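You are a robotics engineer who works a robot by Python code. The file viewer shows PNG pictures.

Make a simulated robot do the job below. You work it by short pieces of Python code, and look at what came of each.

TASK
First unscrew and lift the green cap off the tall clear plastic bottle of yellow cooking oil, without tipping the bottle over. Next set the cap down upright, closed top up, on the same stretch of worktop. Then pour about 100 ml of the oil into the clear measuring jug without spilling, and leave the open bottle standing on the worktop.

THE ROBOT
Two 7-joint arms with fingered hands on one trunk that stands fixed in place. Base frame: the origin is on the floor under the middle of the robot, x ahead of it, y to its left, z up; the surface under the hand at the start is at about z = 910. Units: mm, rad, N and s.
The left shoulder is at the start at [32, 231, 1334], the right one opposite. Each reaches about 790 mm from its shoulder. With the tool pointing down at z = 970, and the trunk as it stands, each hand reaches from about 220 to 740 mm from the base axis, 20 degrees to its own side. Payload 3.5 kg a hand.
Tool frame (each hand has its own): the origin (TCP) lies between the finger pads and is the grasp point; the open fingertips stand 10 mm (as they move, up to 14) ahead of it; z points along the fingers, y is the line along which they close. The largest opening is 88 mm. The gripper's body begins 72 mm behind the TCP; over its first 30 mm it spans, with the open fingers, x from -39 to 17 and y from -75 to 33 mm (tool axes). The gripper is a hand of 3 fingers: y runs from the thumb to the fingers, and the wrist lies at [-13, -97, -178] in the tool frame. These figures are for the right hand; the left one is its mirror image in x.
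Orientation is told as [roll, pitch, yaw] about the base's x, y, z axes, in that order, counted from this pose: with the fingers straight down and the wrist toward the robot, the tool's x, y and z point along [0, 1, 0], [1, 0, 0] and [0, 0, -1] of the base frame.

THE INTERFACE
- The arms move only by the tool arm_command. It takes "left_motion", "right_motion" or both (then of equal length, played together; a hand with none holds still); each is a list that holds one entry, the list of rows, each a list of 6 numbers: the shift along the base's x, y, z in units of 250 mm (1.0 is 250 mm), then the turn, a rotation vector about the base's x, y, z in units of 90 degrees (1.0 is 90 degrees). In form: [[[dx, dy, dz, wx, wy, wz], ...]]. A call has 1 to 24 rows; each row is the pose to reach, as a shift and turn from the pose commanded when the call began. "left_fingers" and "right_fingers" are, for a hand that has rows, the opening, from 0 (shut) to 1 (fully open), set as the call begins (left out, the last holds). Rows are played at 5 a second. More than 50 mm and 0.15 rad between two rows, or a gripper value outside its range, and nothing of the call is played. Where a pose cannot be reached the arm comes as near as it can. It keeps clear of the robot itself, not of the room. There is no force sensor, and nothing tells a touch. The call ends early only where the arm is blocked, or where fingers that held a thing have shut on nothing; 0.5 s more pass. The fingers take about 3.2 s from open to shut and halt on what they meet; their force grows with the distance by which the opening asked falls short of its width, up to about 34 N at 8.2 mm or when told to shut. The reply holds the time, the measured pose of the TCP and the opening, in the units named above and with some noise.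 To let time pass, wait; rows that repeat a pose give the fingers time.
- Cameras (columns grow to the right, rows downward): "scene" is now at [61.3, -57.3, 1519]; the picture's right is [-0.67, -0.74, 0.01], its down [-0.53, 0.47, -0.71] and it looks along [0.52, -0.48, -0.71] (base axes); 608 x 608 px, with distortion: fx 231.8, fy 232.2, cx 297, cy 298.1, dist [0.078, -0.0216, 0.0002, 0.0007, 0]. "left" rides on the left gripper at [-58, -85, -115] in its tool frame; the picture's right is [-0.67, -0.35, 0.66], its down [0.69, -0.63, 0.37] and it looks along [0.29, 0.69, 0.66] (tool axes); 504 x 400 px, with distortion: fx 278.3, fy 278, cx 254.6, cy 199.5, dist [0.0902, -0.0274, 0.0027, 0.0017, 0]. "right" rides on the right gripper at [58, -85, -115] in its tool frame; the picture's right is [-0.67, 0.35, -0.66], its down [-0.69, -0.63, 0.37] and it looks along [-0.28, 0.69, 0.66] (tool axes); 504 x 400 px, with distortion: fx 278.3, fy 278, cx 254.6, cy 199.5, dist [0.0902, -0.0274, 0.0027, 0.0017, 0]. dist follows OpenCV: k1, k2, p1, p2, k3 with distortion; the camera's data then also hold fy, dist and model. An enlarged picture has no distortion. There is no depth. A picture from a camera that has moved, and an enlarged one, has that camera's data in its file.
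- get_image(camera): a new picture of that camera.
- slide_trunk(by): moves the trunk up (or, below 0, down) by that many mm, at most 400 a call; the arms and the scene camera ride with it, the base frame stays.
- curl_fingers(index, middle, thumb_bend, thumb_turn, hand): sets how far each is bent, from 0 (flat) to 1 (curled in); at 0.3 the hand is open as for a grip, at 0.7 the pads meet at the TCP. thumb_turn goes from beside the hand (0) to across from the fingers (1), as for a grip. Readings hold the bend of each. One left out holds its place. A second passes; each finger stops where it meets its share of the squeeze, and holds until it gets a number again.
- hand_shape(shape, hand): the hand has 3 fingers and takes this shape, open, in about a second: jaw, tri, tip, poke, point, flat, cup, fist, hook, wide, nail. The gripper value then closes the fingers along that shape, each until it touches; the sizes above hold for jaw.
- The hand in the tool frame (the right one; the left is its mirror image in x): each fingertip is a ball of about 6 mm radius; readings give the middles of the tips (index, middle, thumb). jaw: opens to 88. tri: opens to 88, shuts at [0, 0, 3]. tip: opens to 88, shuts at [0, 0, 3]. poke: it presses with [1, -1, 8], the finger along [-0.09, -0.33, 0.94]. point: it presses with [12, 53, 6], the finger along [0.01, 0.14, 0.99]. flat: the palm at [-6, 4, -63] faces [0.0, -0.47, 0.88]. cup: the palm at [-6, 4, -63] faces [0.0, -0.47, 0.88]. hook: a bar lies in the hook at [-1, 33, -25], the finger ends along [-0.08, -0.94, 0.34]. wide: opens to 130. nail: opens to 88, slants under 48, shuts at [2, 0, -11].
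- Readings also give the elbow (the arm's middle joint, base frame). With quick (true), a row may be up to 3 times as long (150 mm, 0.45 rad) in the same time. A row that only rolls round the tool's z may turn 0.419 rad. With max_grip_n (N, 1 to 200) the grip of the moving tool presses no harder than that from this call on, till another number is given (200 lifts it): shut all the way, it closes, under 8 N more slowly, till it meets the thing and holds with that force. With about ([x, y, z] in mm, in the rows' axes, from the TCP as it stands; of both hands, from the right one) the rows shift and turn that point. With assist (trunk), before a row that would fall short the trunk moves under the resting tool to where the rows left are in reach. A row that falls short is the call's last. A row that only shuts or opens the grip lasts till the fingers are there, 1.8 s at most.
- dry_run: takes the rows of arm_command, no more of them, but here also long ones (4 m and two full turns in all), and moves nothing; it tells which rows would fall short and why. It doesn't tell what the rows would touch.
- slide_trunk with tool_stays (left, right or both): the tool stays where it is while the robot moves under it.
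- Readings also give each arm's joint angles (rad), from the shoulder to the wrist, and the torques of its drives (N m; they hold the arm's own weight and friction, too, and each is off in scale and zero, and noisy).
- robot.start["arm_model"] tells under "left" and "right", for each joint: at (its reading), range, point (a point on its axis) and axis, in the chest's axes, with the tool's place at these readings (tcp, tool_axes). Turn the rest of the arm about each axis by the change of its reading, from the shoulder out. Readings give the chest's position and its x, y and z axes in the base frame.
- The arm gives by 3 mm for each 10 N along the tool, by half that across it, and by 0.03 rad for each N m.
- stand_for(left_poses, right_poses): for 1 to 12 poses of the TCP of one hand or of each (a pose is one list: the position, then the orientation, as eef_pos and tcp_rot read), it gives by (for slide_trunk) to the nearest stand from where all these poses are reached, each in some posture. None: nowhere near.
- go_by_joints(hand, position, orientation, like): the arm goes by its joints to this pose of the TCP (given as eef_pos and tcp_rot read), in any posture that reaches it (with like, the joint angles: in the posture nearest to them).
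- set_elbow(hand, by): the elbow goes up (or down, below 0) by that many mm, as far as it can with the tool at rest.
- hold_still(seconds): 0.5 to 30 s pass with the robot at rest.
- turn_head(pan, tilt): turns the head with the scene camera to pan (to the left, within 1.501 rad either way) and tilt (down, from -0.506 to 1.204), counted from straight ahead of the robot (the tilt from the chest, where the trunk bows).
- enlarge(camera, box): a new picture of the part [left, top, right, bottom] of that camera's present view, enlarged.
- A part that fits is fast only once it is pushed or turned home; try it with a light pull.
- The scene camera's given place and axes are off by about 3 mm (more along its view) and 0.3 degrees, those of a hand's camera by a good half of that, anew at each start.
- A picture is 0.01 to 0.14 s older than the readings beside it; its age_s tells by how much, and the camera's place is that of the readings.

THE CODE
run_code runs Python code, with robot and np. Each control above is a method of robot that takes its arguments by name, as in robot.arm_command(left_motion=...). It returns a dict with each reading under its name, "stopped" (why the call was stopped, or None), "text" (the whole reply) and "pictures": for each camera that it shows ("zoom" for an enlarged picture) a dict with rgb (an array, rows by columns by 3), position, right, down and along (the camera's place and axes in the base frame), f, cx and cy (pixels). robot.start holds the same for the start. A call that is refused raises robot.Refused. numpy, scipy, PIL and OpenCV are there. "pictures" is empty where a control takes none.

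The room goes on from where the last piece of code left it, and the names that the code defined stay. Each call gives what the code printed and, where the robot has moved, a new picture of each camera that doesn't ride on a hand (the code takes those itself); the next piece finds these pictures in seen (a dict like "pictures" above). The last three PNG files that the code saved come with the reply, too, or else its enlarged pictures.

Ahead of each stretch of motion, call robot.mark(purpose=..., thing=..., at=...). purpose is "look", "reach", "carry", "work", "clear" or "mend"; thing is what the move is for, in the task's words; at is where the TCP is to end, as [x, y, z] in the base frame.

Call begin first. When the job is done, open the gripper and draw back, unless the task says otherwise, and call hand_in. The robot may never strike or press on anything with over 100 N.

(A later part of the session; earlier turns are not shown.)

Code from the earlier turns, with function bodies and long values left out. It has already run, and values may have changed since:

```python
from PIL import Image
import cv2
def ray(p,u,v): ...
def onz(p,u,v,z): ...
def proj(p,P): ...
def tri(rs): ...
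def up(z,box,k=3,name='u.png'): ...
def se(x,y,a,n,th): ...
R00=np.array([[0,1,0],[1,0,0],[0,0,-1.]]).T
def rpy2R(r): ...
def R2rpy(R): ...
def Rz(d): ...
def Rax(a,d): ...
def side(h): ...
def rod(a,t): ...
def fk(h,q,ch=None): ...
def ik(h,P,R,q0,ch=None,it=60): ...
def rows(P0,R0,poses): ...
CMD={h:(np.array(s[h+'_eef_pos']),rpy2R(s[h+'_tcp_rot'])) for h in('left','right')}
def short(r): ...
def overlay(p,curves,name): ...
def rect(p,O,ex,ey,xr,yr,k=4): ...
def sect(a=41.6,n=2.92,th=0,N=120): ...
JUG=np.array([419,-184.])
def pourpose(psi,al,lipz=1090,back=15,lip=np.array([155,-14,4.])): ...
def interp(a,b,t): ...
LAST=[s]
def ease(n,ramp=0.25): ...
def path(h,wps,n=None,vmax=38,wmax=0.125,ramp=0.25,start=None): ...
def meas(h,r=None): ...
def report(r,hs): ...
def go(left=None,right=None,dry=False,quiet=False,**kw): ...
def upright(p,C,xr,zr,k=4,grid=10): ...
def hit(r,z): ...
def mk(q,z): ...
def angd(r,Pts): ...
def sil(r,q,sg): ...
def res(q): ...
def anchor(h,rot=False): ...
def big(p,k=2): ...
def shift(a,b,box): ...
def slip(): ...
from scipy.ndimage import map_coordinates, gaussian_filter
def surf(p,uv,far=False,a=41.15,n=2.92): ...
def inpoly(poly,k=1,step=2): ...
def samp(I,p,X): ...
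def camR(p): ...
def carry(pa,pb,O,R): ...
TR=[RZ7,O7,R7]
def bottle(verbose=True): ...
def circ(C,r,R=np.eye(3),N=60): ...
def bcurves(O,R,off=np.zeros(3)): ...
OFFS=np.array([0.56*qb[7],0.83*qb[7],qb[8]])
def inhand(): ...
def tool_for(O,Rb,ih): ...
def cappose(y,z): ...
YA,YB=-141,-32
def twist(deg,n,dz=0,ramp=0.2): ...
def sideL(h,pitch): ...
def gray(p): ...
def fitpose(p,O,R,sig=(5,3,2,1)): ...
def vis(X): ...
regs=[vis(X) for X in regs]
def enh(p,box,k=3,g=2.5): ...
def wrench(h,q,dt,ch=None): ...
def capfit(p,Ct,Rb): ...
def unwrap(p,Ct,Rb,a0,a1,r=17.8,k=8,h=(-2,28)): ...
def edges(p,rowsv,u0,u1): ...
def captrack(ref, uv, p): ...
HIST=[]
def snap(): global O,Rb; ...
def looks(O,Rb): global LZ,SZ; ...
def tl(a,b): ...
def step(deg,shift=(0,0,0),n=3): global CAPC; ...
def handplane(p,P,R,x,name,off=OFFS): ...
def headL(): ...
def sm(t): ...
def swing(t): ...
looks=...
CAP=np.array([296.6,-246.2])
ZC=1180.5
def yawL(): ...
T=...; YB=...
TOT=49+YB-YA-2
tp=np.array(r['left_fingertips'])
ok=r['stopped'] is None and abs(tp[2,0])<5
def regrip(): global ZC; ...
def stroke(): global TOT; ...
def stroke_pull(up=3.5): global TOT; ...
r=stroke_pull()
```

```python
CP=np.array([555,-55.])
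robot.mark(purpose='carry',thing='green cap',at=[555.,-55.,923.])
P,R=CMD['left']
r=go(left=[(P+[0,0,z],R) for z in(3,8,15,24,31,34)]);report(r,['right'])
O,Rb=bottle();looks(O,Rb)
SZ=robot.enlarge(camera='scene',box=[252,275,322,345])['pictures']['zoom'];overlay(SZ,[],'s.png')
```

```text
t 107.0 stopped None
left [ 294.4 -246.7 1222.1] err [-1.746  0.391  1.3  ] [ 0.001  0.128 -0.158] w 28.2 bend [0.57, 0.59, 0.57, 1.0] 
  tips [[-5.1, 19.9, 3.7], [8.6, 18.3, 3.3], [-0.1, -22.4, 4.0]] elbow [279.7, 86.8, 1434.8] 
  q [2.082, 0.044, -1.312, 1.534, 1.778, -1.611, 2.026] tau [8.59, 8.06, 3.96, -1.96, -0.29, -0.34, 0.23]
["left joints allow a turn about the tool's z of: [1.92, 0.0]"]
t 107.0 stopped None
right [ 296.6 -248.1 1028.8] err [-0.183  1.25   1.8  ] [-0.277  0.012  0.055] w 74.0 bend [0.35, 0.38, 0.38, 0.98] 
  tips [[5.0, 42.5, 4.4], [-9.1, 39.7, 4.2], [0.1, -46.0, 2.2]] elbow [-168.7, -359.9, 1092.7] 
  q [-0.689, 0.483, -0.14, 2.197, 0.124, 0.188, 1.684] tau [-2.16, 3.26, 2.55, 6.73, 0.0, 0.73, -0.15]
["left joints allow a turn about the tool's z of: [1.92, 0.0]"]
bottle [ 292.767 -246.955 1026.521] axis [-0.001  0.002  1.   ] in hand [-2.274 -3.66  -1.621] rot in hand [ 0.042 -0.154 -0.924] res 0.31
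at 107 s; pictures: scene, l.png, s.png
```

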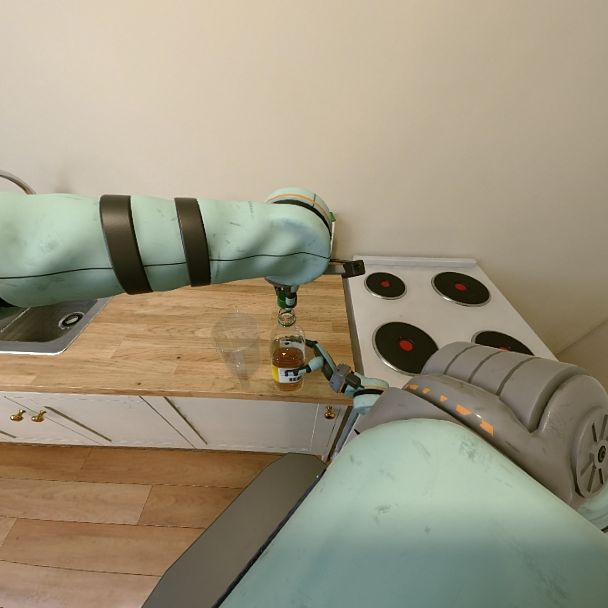

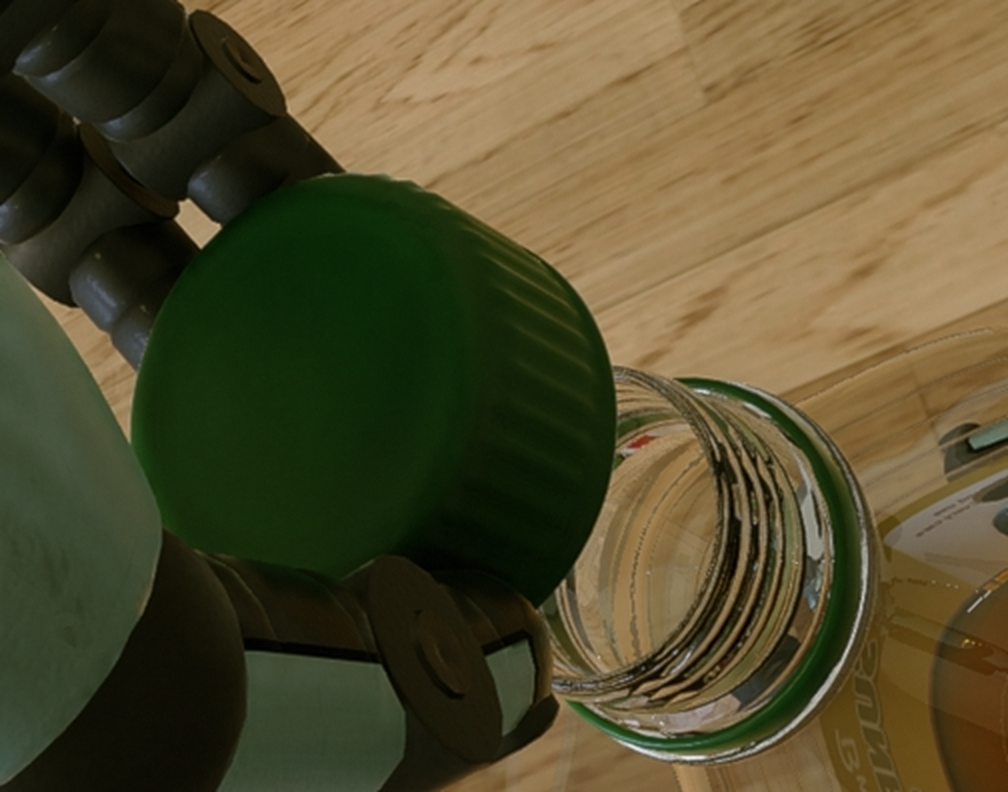

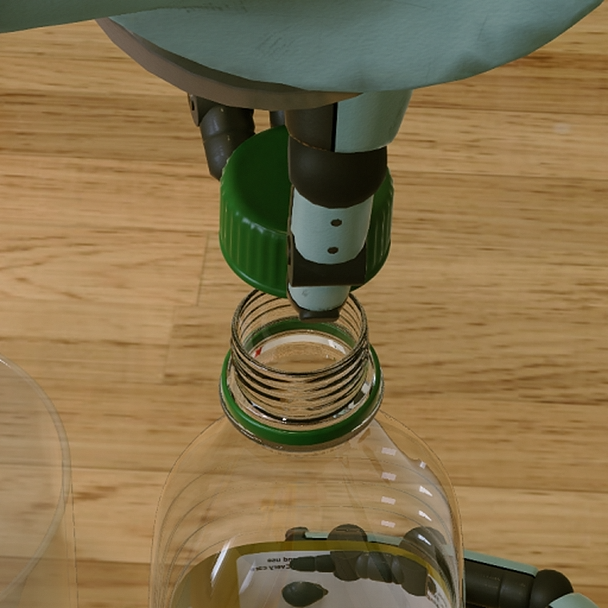

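```python
SZ_open=SZ;LZ_cap=LZ
anchor('left');GC=-55
pp=path('left',[([430,-135,1195],Rz(-40)@R00),([540,-63,1080],Rz(-52)@R00),([*CP,945],Rz(GC)@R00)])
if go(left=pp,dry=True):
    r=go(left=pp)
    L2=robot.get_image(camera='left')['pictures']['left']
    LZ=robot.enlarge(camera='left',box=[200,150,450,350])['pictures']['zoom'];overlay(big(LZ),[],'l.png')
    u,v=proj(seen['scene'],[*CP,925])[0];print(u,v)
    SZ=robot.enlarge(camera='scene',box=[int(u-45),int(v-45),int(u+45),int(v+45)])['pictures']['zoom'];overlay(SZ,[],'s.png');overlay(big(L2),[],'a.png')
    SZw=robot.enlarge(camera='scene',box=[130,260,250,380])['pictures']['zoom']
    def hp(a):g=a.astype(np.float32).mean(2);return gaussian_filter(g,1.5)-gaussian_filter(g,8)
    for z in range(900,921,2):
        A=hp(rect(L2,np.array([590,-140,z]),np.array([1,0,0.]),np.array([0,1.,0]),(-35,35),(-35,35),2))
        B=hp(rect(SZw,np.array([590,-140,z])-OFFS,np.array([1,0,0.]),np.array([0,1.,0]),(-50,50),(-50,50),2))
        m=cv2.matchTemplate(B,A,cv2.TM_CCOEFF_NORMED);_,vv,_,l=cv2.minMaxLoc(m);print(z,round(vv,2),(np.array(l)-30)/2)
```

```text
18 every row is in reach
left fingertips at the last pose, as now bent (base frame): [[565.0, -75.0, 941.0], [575.0, -66.0, 941.0], [544.0, -37.0, 941.0]]
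t 111.0 stopped None
left [558.5 -53.3 942.3] err [ 3.5  1.7 -2.7] [-0.018  0.127 -0.348] w 27.4 bend [0.57, 0.58, 0.59, 1.0] 
  tips [[-5.1, 19.9, 3.7], [8.6, 18.3, 3.3], [1.2, -21.4, 2.5]] elbow [311.6, 226.9, 1195.9] 
  q [1.164, 0.237, -1.199, 0.888, 1.518, -0.838, 0.049] tau [12.97, 3.93, 2.72, 2.51, 0.04, 0.26, 0.26]
["left joints allow a turn about the tool's z of: [0.349, -1.571]"]
177.53030691177202 354.2305996305676
900 0.42 [2.5 6. ]
902 0.45 [2.5 5. ]
904 0.48 [2.  3.5]
906 0.49 [2. 2.]
908 0.5 [2. 1.]
910 0.49 [ 2.  -0.5]
912 0.45 [ 2. -2.]
914 0.41 [ 2.5 -3. ]
916 0.36 [ 2.5 -4.5]
918 0.32 [ 3. -6.]
920 0.3 [  2.  -10.5]
at 111 s; pictures: scene, l.png, s.png, a.png
```

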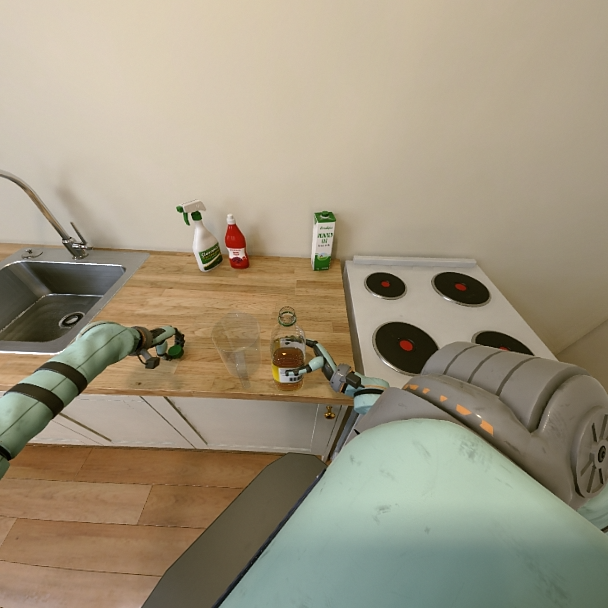

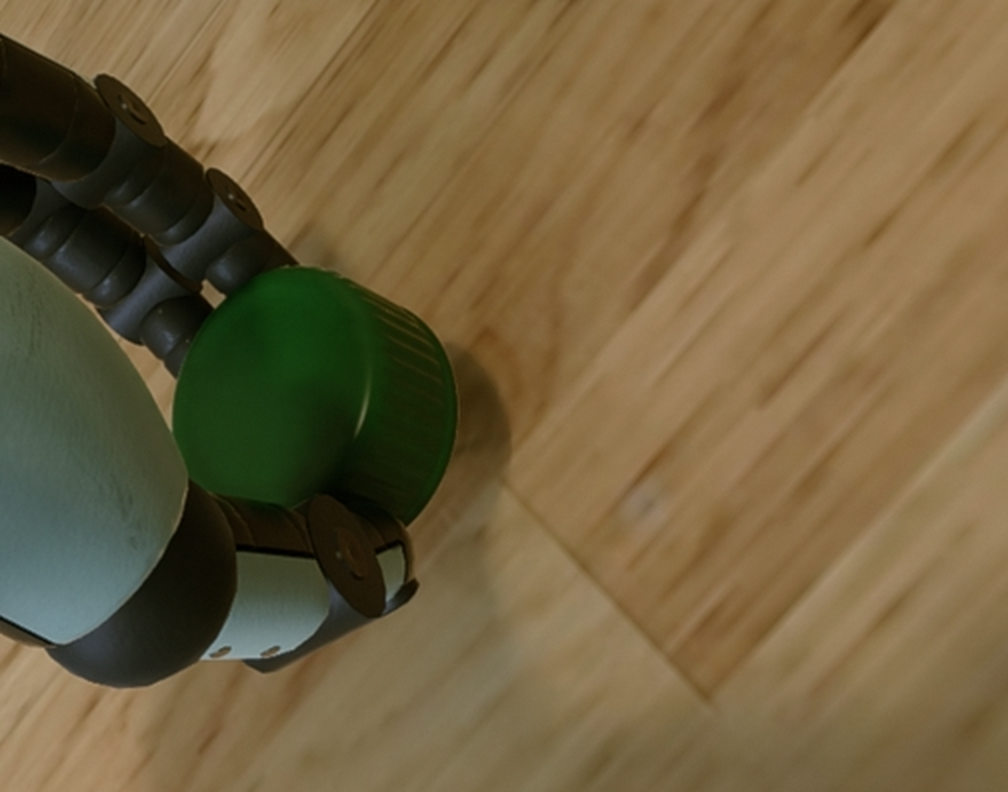

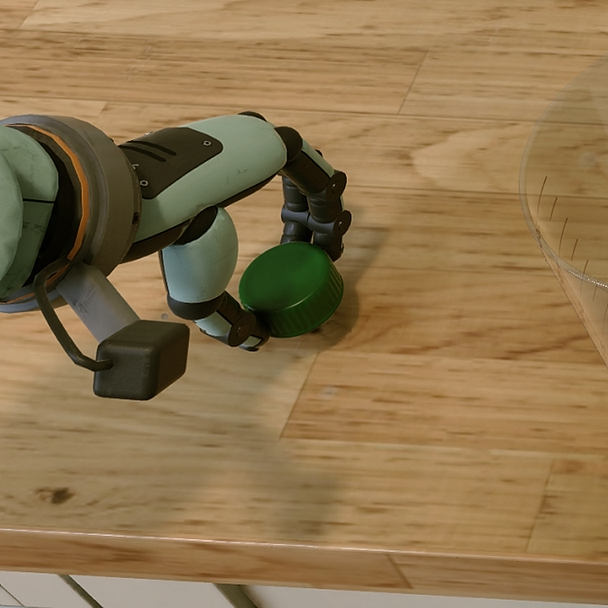

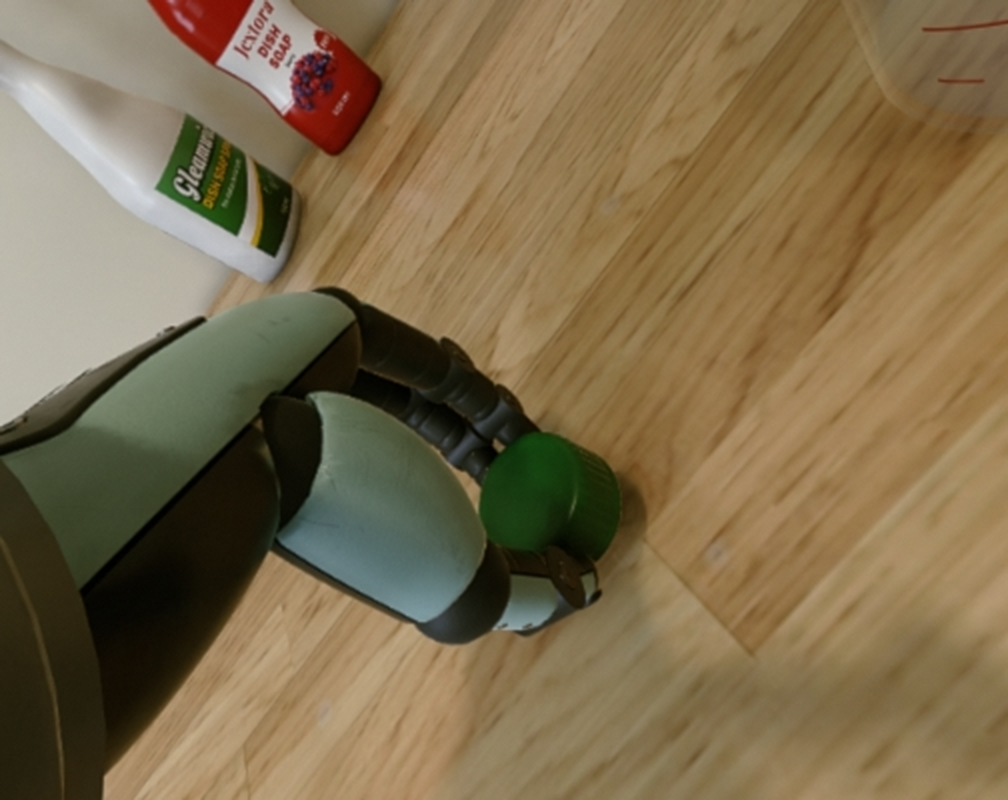

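```python
o,d=ray(SZ,280,438);print(tri([ray(big(LZ),708,697),(o+OFFS,d)]))
o,d=ray(SZ,286,277);print(tri([ray(big(LZ),272,388),(o+OFFS,d)]))
anchor('left');P,R=CMD['left']
r=go(left=[(np.r_[P[:2],z],R) for z in(938,931,925,922,920.5)])
LZ0=LZ
LZ=robot.enlarge(camera='left',box=[200,150,450,350])['pictures']['zoom'];overlay(big(LZ),[],'l.png')
SZ=robot.enlarge(camera='scene',box=[int(u-45),int(v-45),int(u+45),int(v+45)])['pictures']['zoom'];overlay(SZ,[],'s.png')
```

```text
(array([515.565, -21.533, 913.584]), [np.float64(0.4576004675924991), np.float64(0.4576004675924447)])
(array([555.919, -53.387, 949.967]), [np.float64(0.7633584940861163), np.float64(0.7633584940862993)])
t 112.2 stopped None
left [555.7 -55.9 921.9] err [-2.8 -2.6  1.4] [-0.047 -0.033 -0.348] w 27.7 bend [0.57, 0.59, 0.56, 1.0] 
  tips [[-5.1, 19.9, 3.7], [9.4, 19.0, 3.1], [-0.1, -22.0, 2.4]] elbow [305.0, 214.3, 1180.4] 
  q [1.136, 0.197, -1.196, 0.824, 1.51, -0.799, -0.01] tau [12.74, 3.99, 2.32, 2.47, 0.08, 0.18, 0.3]
["left joints allow a turn about the tool's z of: [0.349, 0.0]"]
at 112 s; pictures: scene, l.png, s.png
```

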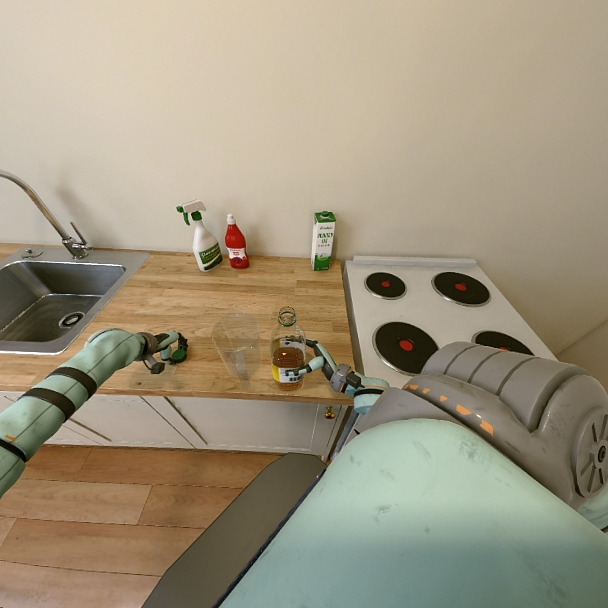

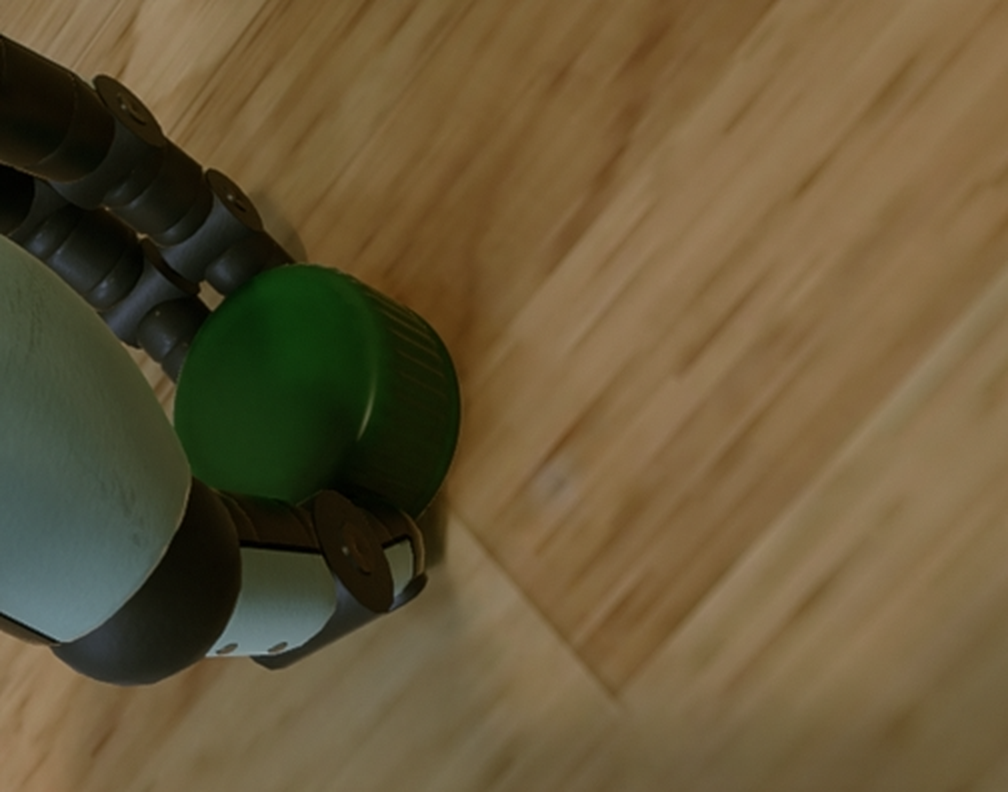

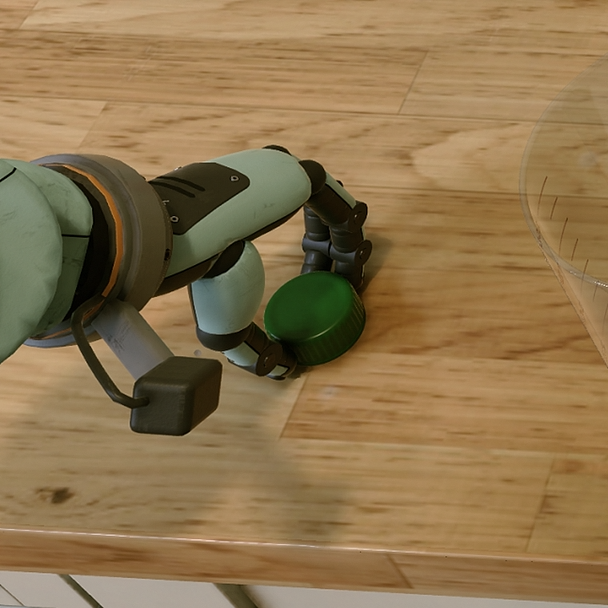

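```python
Rv=Rz(-100)@R00;Rv=Rax(Rv[:,0],-25)@Rv;print(Rv[:,2])
Pv=np.array([505,-28,975.])
robot.mark(purpose='clear',thing='green cap',at=[float(x) for x in Pv])
P,R=CMD['left']
pp=[(P,R)]*4+path('left',[(P+[0,0,28],R),(Pv,Rv)],vmax=14)
if go(left=pp,dry=True):
    r=go(left=pp,left_fingers=0.68)
    L3=robot.get_image(camera='left')['pictures']['left'];overlay(big(L3),[(circ([*JUG,1055],59.5),'red'),(circ([*JUG,912],50),'red')],'l.png')
    SZ=robot.enlarge(camera='scene',box=[130,280,330,420])['pictures']['zoom'];overlay(SZ,[],'s.png')
```

```text
[-0.073 -0.416 -0.906]
17 every row is in reach
left fingertips at the last pose, as now bent (base frame): [[495.0, -49.0, 983.0], [510.0, -49.0, 981.0], [507.0, -11.0, 965.0]]
t 117.5 stopped None
left [504.6 -28.8 975.6] err [-0.4 -0.8  0.6] [ 0.01  -0.054 -0.186] w 59.9 bend [0.43, 0.43, 0.43, 0.99] 
  tips [[-5.5, 35.9, 3.2], [9.9, 35.2, 3.0], [-0.2, -37.2, 2.0]] elbow [288.9, 251.3, 1157.7] 
  q [0.981, 0.258, -0.757, 0.768, 2.346, -1.428, -1.122] tau [13.35, 3.49, 1.97, 3.52, 0.54, 0.01, 0.24]
["left joints allow a turn about the tool's z of: [0.175, -0.873]"]
at 117 s; pictures: scene, l.png, s.png
```

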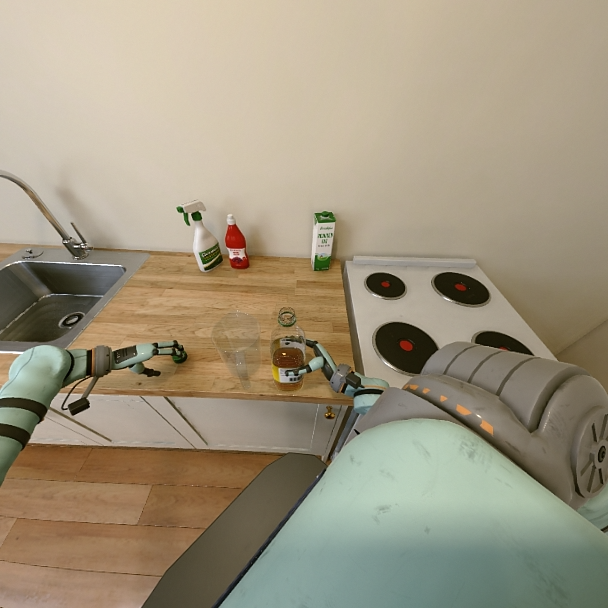

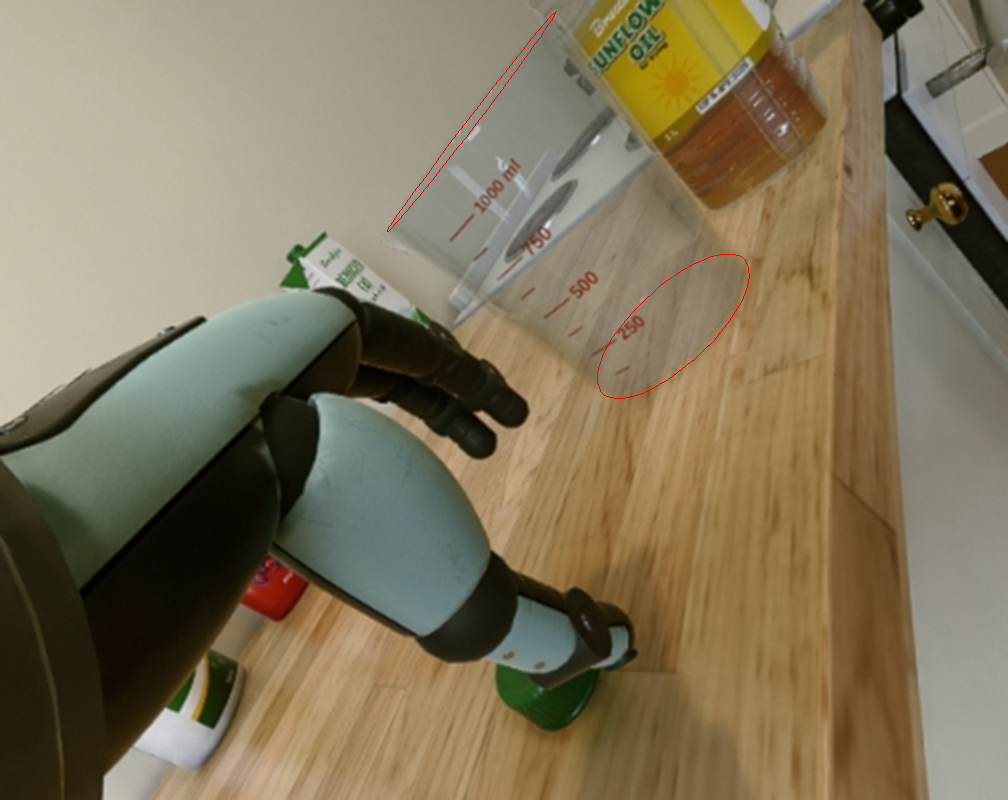

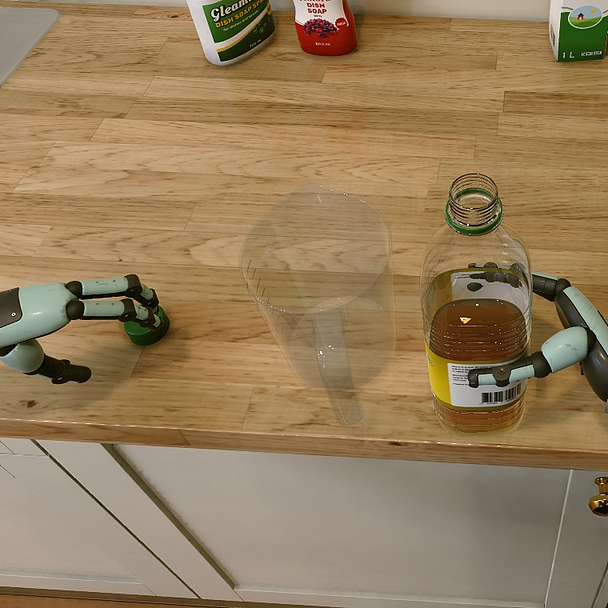

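```python
JA=robot.enlarge(camera='left',box=[150,0,410,206])['pictures']['zoom']
JB=robot.enlarge(camera='left',box=[270,108,396,207])['pictures']['zoom']
im,rayJ=upright(JA,JUG,(-90,110),(880,1110),k=4);im.save('a.png')
im,rayK=upright(JB,JUG,(-70,70),(880,970),k=8);im.save('b.png')
SJ=robot.enlarge(camera='scene',box=[195,300,325,400])['pictures']['zoom']
O,Rb=bottle()
cv=[(np.c_[sect(40),np.full(120,z-1027)]@Rb.T+O-OFFS,'red') for z in(1004,)]+[(circ(np.r_[JUG,1055]-OFFS,59.5),'red'),(circ(O+158*Rb[:,2]-OFFS,14.5),'red')]
overlay(big(SJ),cv,'s.png')
```

```text
bottle [ 294.368 -246.738 1025.619] axis [0.001 0.006 1.   ] in hand [-3.075 -2.692 -0.746] rot in hand [ 0.029 -0.029 -0.989] res 0.46
at 117 s; pictures: a.png, b.png, s.png
```

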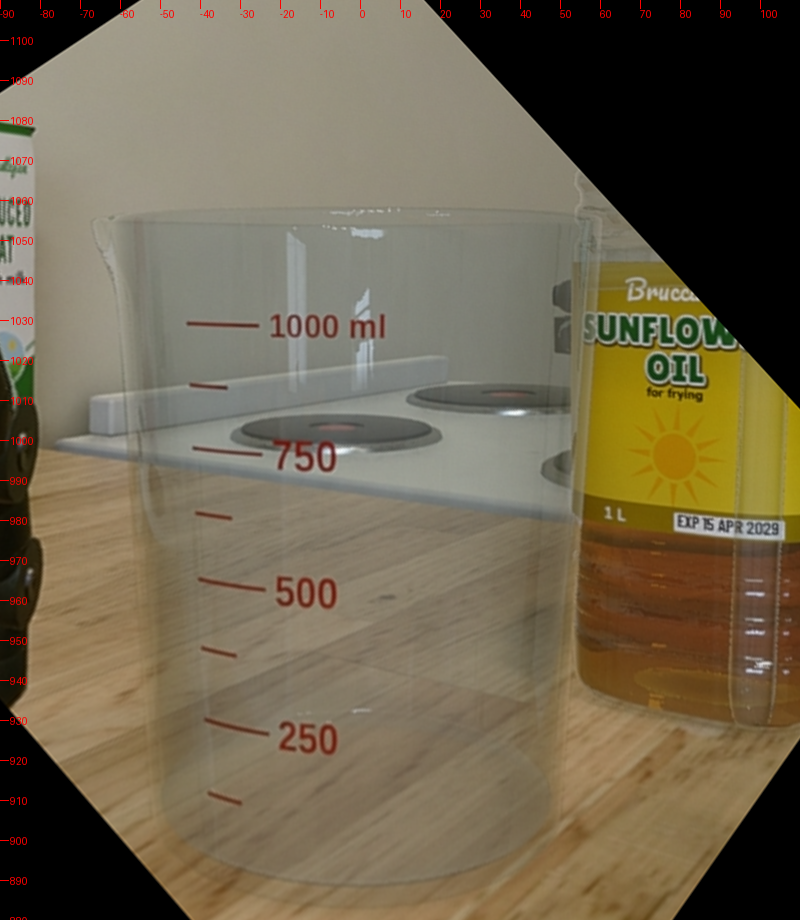

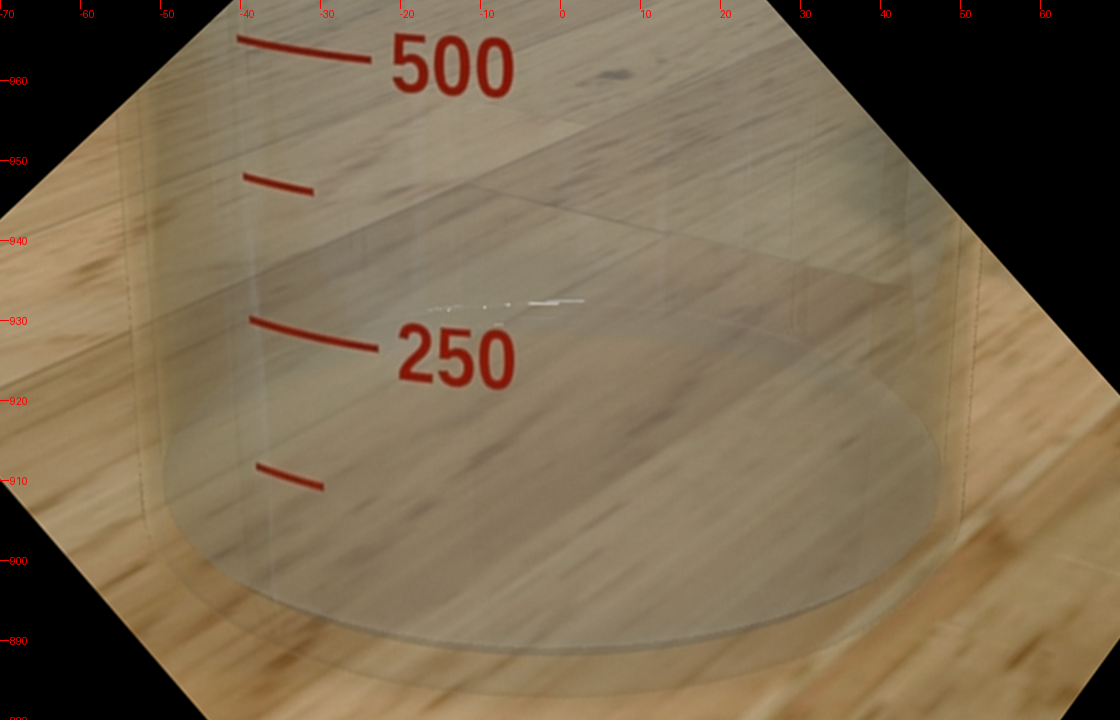

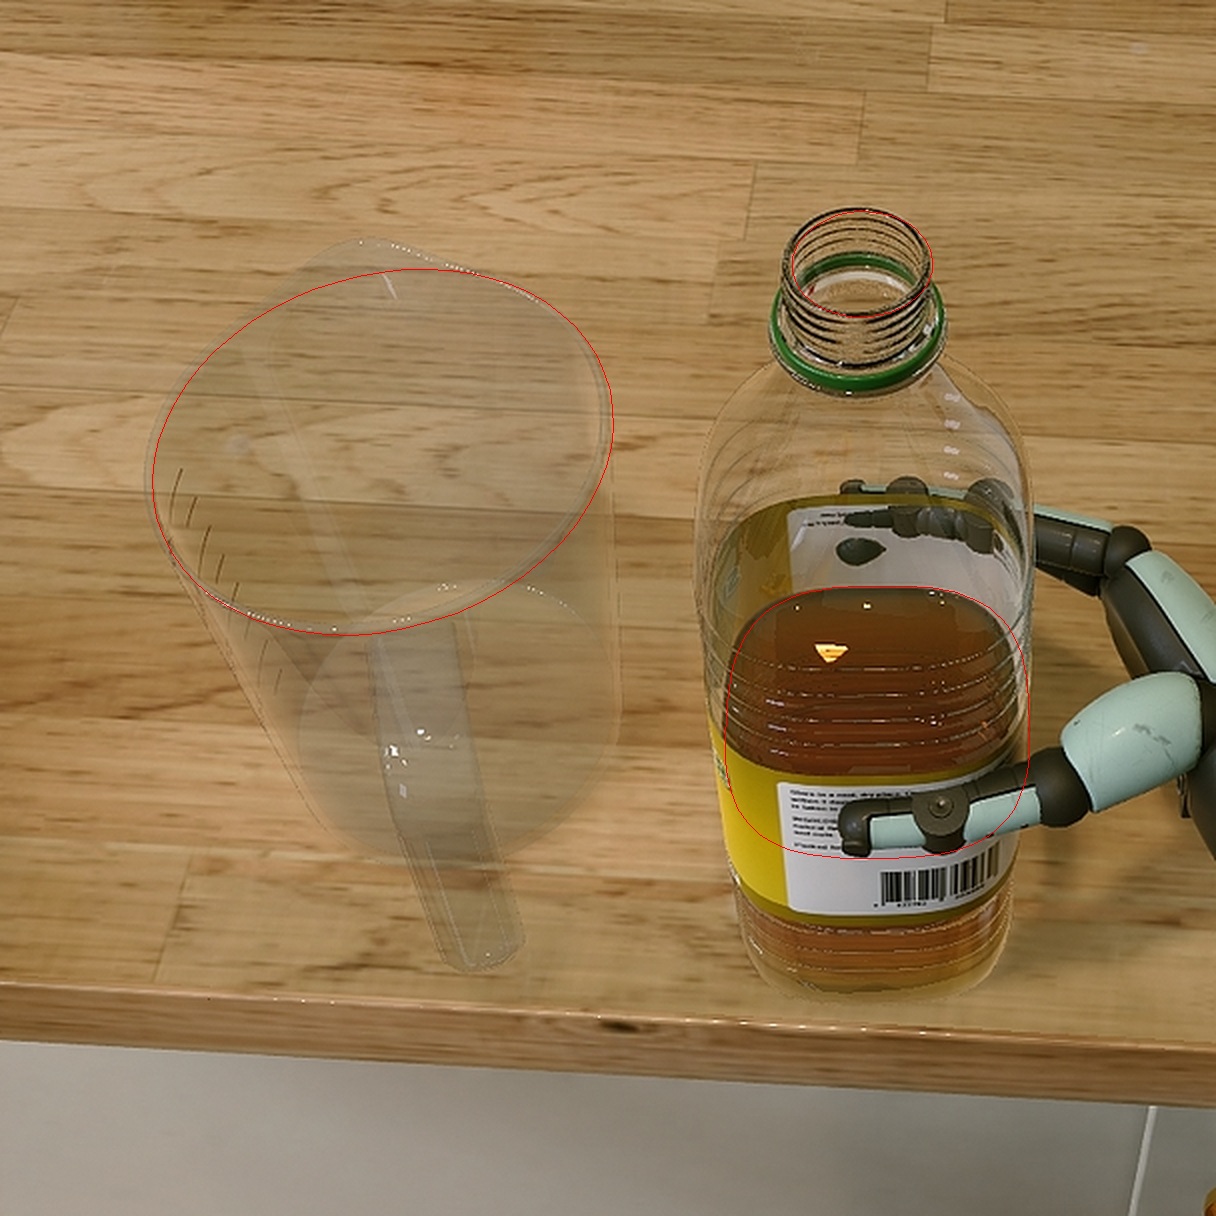

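```python
JUG=np.array([420.2,-184.])
def rout(z):return 51+(z-910)*(60-51)/146
def oncone(r,far=False,dr=0):
    o,d=r;t=np.arange(150,450,.02);X=o+t[:,None]*d;i=np.nonzero(np.hypot(*(X[:,:2]-JUG).T)<rout(X[:,2])+dr)[0];return X[i[-1 if far else 0]]
mk_=[(241,803),(269,734),(236,656),(265,590),(232,518),(262,454),(227,388),(259,326)]
zs=np.array([oncone(rayJ(*m))[2] for m in mk_]);V=125*np.arange(1,9);print(zs,np.diff(zs),np.sqrt(125000/np.diff(zs)/np.pi))
cf=np.polyfit(V,zs,3);print('z0,z100',np.polyval(cf,[0,100,125]))
print('floor edge',oncone(rayK(555,652),dr=-2.5),oncone(rayK(555,695),dr=-1))
# bottle volume curve
prof_z=np.array([911,915,925,940,1095,1105,1115,1125,1135,1145,1155,1162,1185]);prof_a=np.array([28,34,38.5,39.7,39.3,38,34,28.5,22.5,17.5,14,13.3,13.5])
prof_n=np.interp(prof_z,[1095,1150],[2.92,2])
gx,gy,gz=np.meshgrid(np.arange(-41,41,1.)+.5,np.arange(-41,41,1.)+.5,np.arange(911,1185,1.)+.5,indexing='ij')
aa=np.interp(gz,prof_z,prof_a);nn=np.interp(gz,prof_z,prof_n);m=(abs(gx)**nn+abs(gy)**nn)<aa**nn
VY,VZ=gy[m],gz[m];V0=(VZ<1004).sum()/1000;print('V0',V0,'full',m.sum()/1000)
def vrem(al,head=0):
    c,s_=np.cos(np.radians(al)),np.sin(np.radians(al));return ((VZ*c-VY*s_)<(1185*c-13.5*s_)+head).sum()/1000
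for al in range(72,92,1):print(al,round(V0-vrem(al)),end=' | ')
```

```text
[ 930.92   946.943  962.426  977.258  991.613 1005.51  1018.734 1031.74 ] [16.023 15.483 14.832 14.355 13.897 13.224 13.006] [49.831 50.693 51.794 52.648 53.508 54.852 55.31 ]
z0,z100 [914.228 927.627 930.912]
floor edge [ 427.802 -135.821  914.664] [ 428.016 -134.562  910.889]
V0 494.048 full 1178.448
72 -561 | 73 -545 | 74 -527 | 75 -506 | 76 -482 | 77 -453 | 78 -419 | 79 -381 | 80 -338 | 81 -291 | 82 -243 | 83 -194 | 84 -145 | 85 -96 | 86 -46 | 87 3 | 88 53 | 89 102 | 90 142 | 91 198 |
at 117 s; pictures: none, as the robot has not moved
```

```python
anchor('right',True);ih=inhand()
PSI=30;dP=Rz(PSI)[:,1];aP=Rz(PSI)[:,0]
def Rbot(al,psi=PSI):return Rax(Rz(psi)[:,0],-al)@Rz(psi)
LIP=np.array([0,14,158.])
def Obot(al,lipz=1083,back=18):return np.r_[JUG,lipz]-back*dP-Rbot(al)@LIP
OF=Obot(89);print(OF)
w=[tool_for(O+[1,-3,18],Rz(48),ih),tool_for([350,-320,1070],Rbot(2,42),ih),tool_for([450,-350,1090],Rbot(22,34),ih),tool_for(OF+[-5,-2,0],Rbot(55),ih),tool_for(OF+4*dP,Rbot(72),ih)]
pp=path('right',w,n=24,vmax=18,wmax=0.1,ramp=0.2)
robot.mark(purpose='carry',thing='bottle of cooking oil',at=[float(x) for x in pp[-1][0]])
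ok2=go(right=pp[1::2]+[tool_for(Obot(a),Rbot(a),ih) for a in(85,90,95)],dry=True)
if ok2 and go(right=pp,dry=True):
    r=go(right=pp)
    O,Rb=bottle();print('tilt',np.degrees(np.arccos(Rb[2,2])),'lip',O+Rb@LIP)
    SJ=robot.enlarge(camera='scene',box=[195,260,335,400])['pictures']['zoom']
    overlay(big(SJ),bcurves(O,Rb,OFFS)[:2]+[(circ(O+158*Rb[:,2]-OFFS,14.5,Rb),'red')],'s.png')
    L3=robot.get_image(camera='left')['pictures']['left'];overlay(big(L3),[(circ(O+158*Rb[:,2],14.5,Rb),'red')],'l.png');overlay(big(TR[0]),bcurves(O,Rb)[:2],'a.png')
```

```text
[ 508.31  -336.611 1094.24 ]
15 every row is in reach
right fingertips at the last pose, as now bent (base frame): [[506.0, -322.0, 1154.0], [514.0, -334.0, 1152.0], [510.0, -335.0, 1066.0]]
24 every row is in reach
right fingertips at the last pose, as now bent (base frame): [[515.0, -336.0, 1139.0], [521.0, -347.0, 1132.0], [500.0, -318.0, 1053.0]]
t 123.1 stopped None
right [ 506.3 -332.6 1095.6] err [ 0.351 -1.667 -2.137] [0.241 0.226 0.076] w 74.0 bend [0.36, 0.39, 0.38, 0.98] 
  tips [[5.0, 42.5, 4.4], [-9.1, 39.7, 4.2], [1.3, -46.4, 2.0]] elbow [61.4, -350.8, 1025.9] 
  q [0.063, 0.358, 0.164, 1.494, -0.475, 0.831, 0.918] tau [9.25, 5.78, 3.21, 7.8, 0.55, 0.92, -0.12]
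["right joints allow a turn about the tool's z of: [2.618, -4.014]"]
bottle [ 508.202 -329.822 1088.222] axis [-0.471  0.823  0.317] in hand [-0.936 -7.403  3.176] rot in hand [0.184 0.191 7.142] res 0.83
tilt 71.5402469948767 lip [ 429.777 -196.973 1125.11 ]
at 123 s; pictures: scene, s.png, l.png, a.png
```

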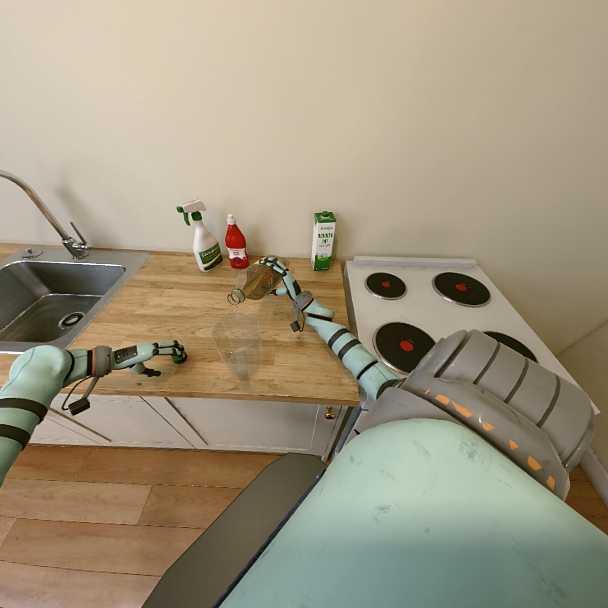

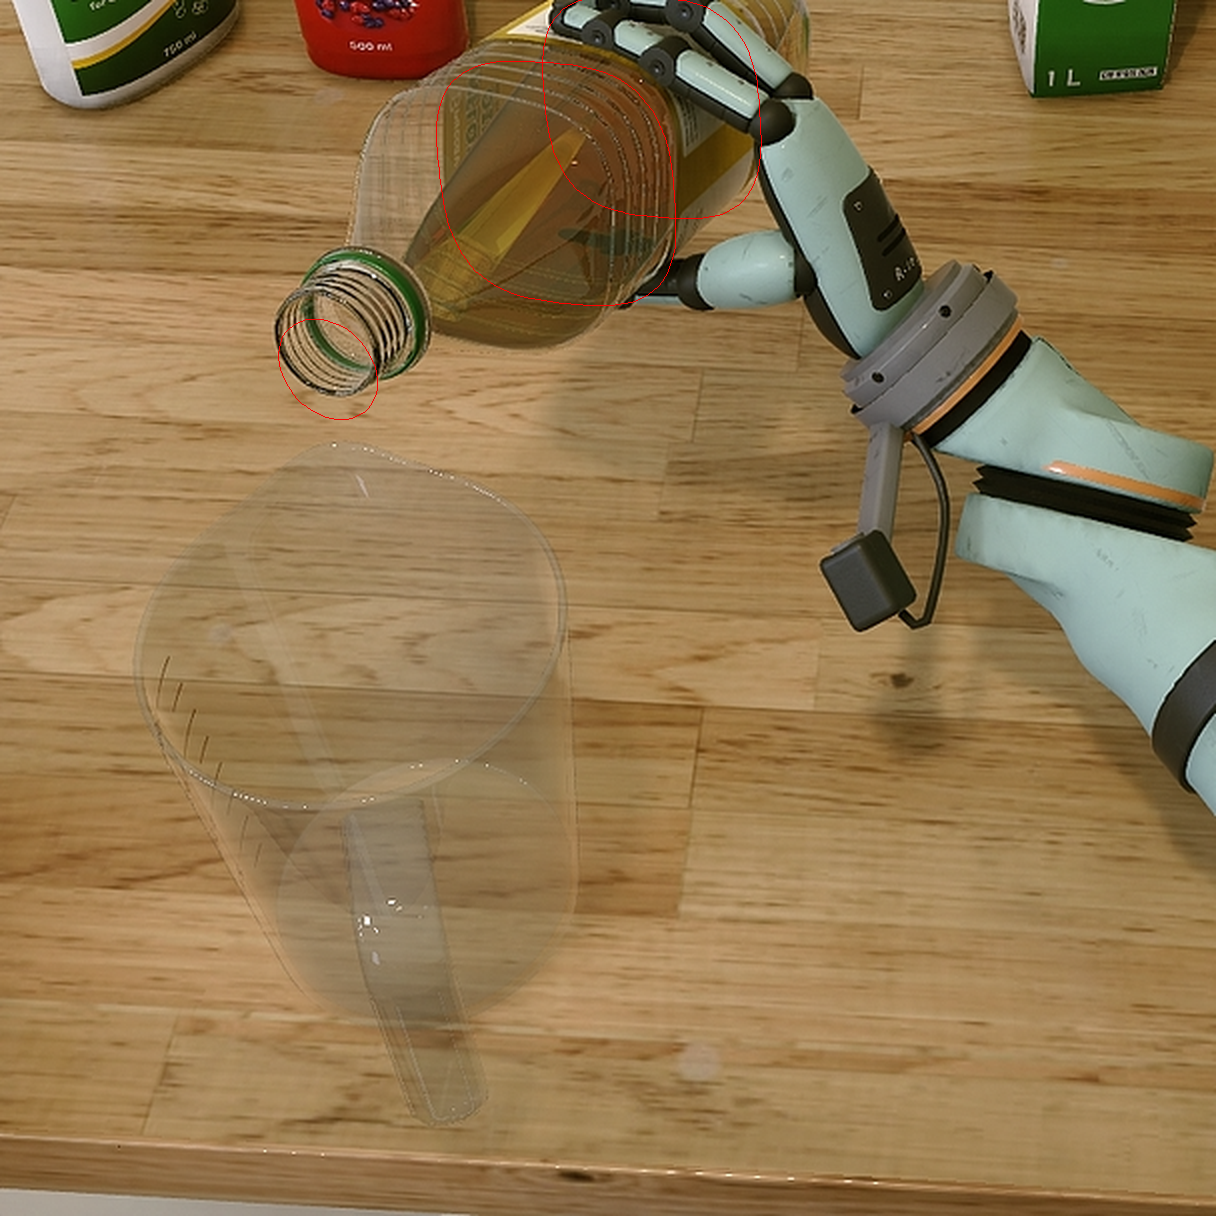

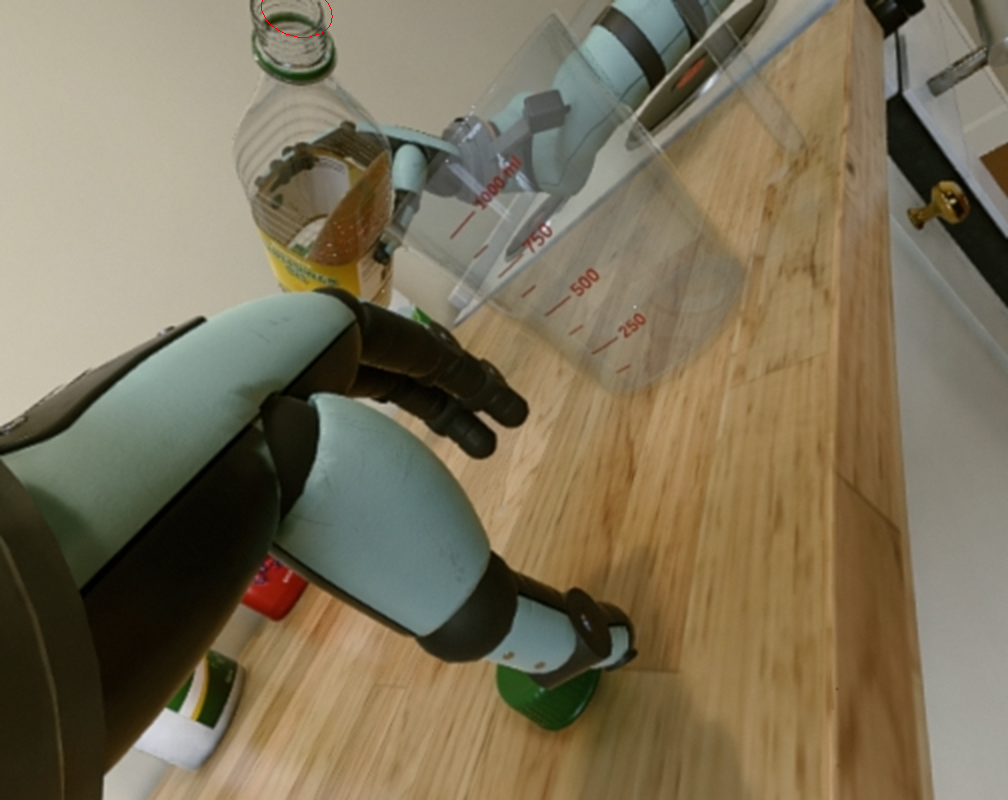

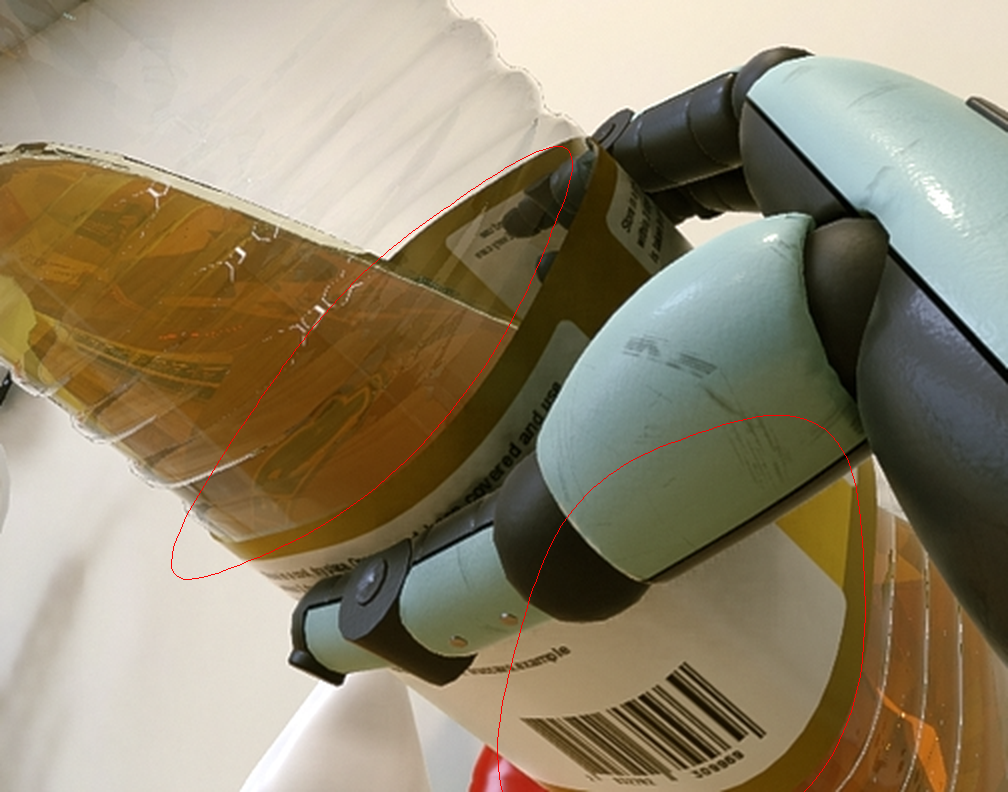

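```python
regs_full=regs;regs=regs_full[:2]
Pm,Rm=meas('right');TR[1:]=[Pm+Rm@ih[0],Rm@ih[1]];print('rigid',TR[1],TR[1]+158*TR[2][:,2],TR[1]+138*TR[2][:,2])
O,Rb=bottle();print('tilt',np.degrees(np.arccos(Rb[2,2])),'mouth',O+158*Rb[:,2],'ring',O+138*Rb[:,2])
o,d=ray(big(SJ),363,315);print('ring tri',tri([ray(big(L3),293,45),(o+OFFS,d)]))
o,d=ray(big(SJ),328,338);print('mouth tri',tri([ray(big(L3),288,4),(o+OFFS,d)]))
```

```text
rigid [ 506.651 -334.799 1092.093] [ 431.538 -204.971 1141.761] [ 441.046 -221.405 1135.474]
bottle [ 509.096 -333.725 1092.946] axis [-0.455  0.831  0.321] in hand [-3.086 -1.74   1.891] rot in hand [ 0.441  1.239 -0.682] res 0.41
tilt 71.28688109406886 mouth [ 437.215 -202.471 1143.637] ring [ 446.314 -219.086 1137.22 ]
ring tri (array([ 444.729, -217.686, 1137.936]), [np.float64(0.6140053841142954), np.float64(0.6140053841144485)])
mouth tri (array([ 435.201, -203.278, 1144.718]), [np.float64(1.648625974098642), np.float64(1.6486259740990452)])
at 123 s; pictures: 388_zoom.png
```

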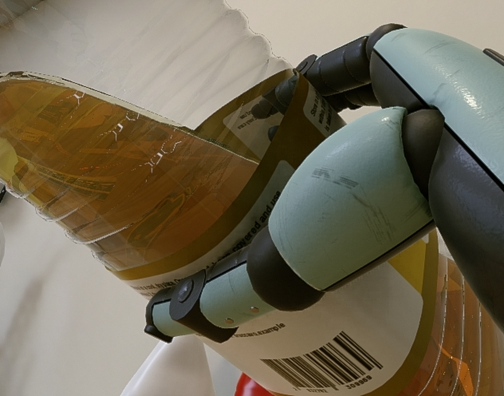

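```python
anchor('right',True);ih=inhand()
def pourT(al):
    Ob=Obot(al);Ob[2]=OF[2]-2;return tool_for(Ob,Rbot(al),ih)
robot.mark(purpose='work',thing='pour oil into the measuring jug',at=[float(x) for x in pourT(89)[0]])
AL=83
r=go(right=path('right',[pourT(AL)],n=8,ramp=0.4))
def view():
    global O,Rb,JA,JB,SJ,rayK
    O,Rb=bottle();print('tilt',np.degrees(np.arccos(Rb[2,2])),'lip',O+Rb@LIP)
    JA=robot.enlarge(camera='left',box=[125,0,395,212])['pictures']['zoom']
    im,_=upright(JA,JUG,(-110,90),(880,1150),k=3);im.save('a.png')
    JB=robot.enlarge(camera='left',box=[270,108,396,207])['pictures']['zoom']
    im,rayK=upright(JB,JUG,(-70,70),(880,970),k=8);im.save('b.png')
    SJ=robot.enlarge(camera='scene',box=[195,260,335,400])['pictures']['zoom'];overlay(SJ,[],'s.png')
view();JB0=JB;JA0=JA
```

```text
t 125.0 stopped None
right [ 506.  -333.5 1096.1] err [0.625 1.901 1.761] [-0.203 -0.225 -0.23 ] w 71.8 bend [0.39, 0.39, 0.37, 0.97] 
  tips [[3.8, 40.5, 3.7], [-10.1, 38.7, 3.6], [0.8, -46.7, 2.0]] elbow [73.2, -362.1, 1032.0] 
  q [0.105, 0.41, 0.159, 1.396, -0.562, 1.033, 0.745] tau [10.16, 6.38, 3.33, 7.46, 0.7, 0.75, -0.09]
["right joints allow a turn about the tool's z of: [2.967, -3.84]"]
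bottle [ 507.387 -334.861 1091.815] axis [-0.497  0.858  0.132] in hand [-2.339 -4.05   0.519] rot in hand [ 1.303  0.946 -0.97 ] res 0.46
tilt 82.42210562244045 lip [ 428.058 -197.681 1098.774]
at 126 s; pictures: scene, a.png, b.png, s.png
```

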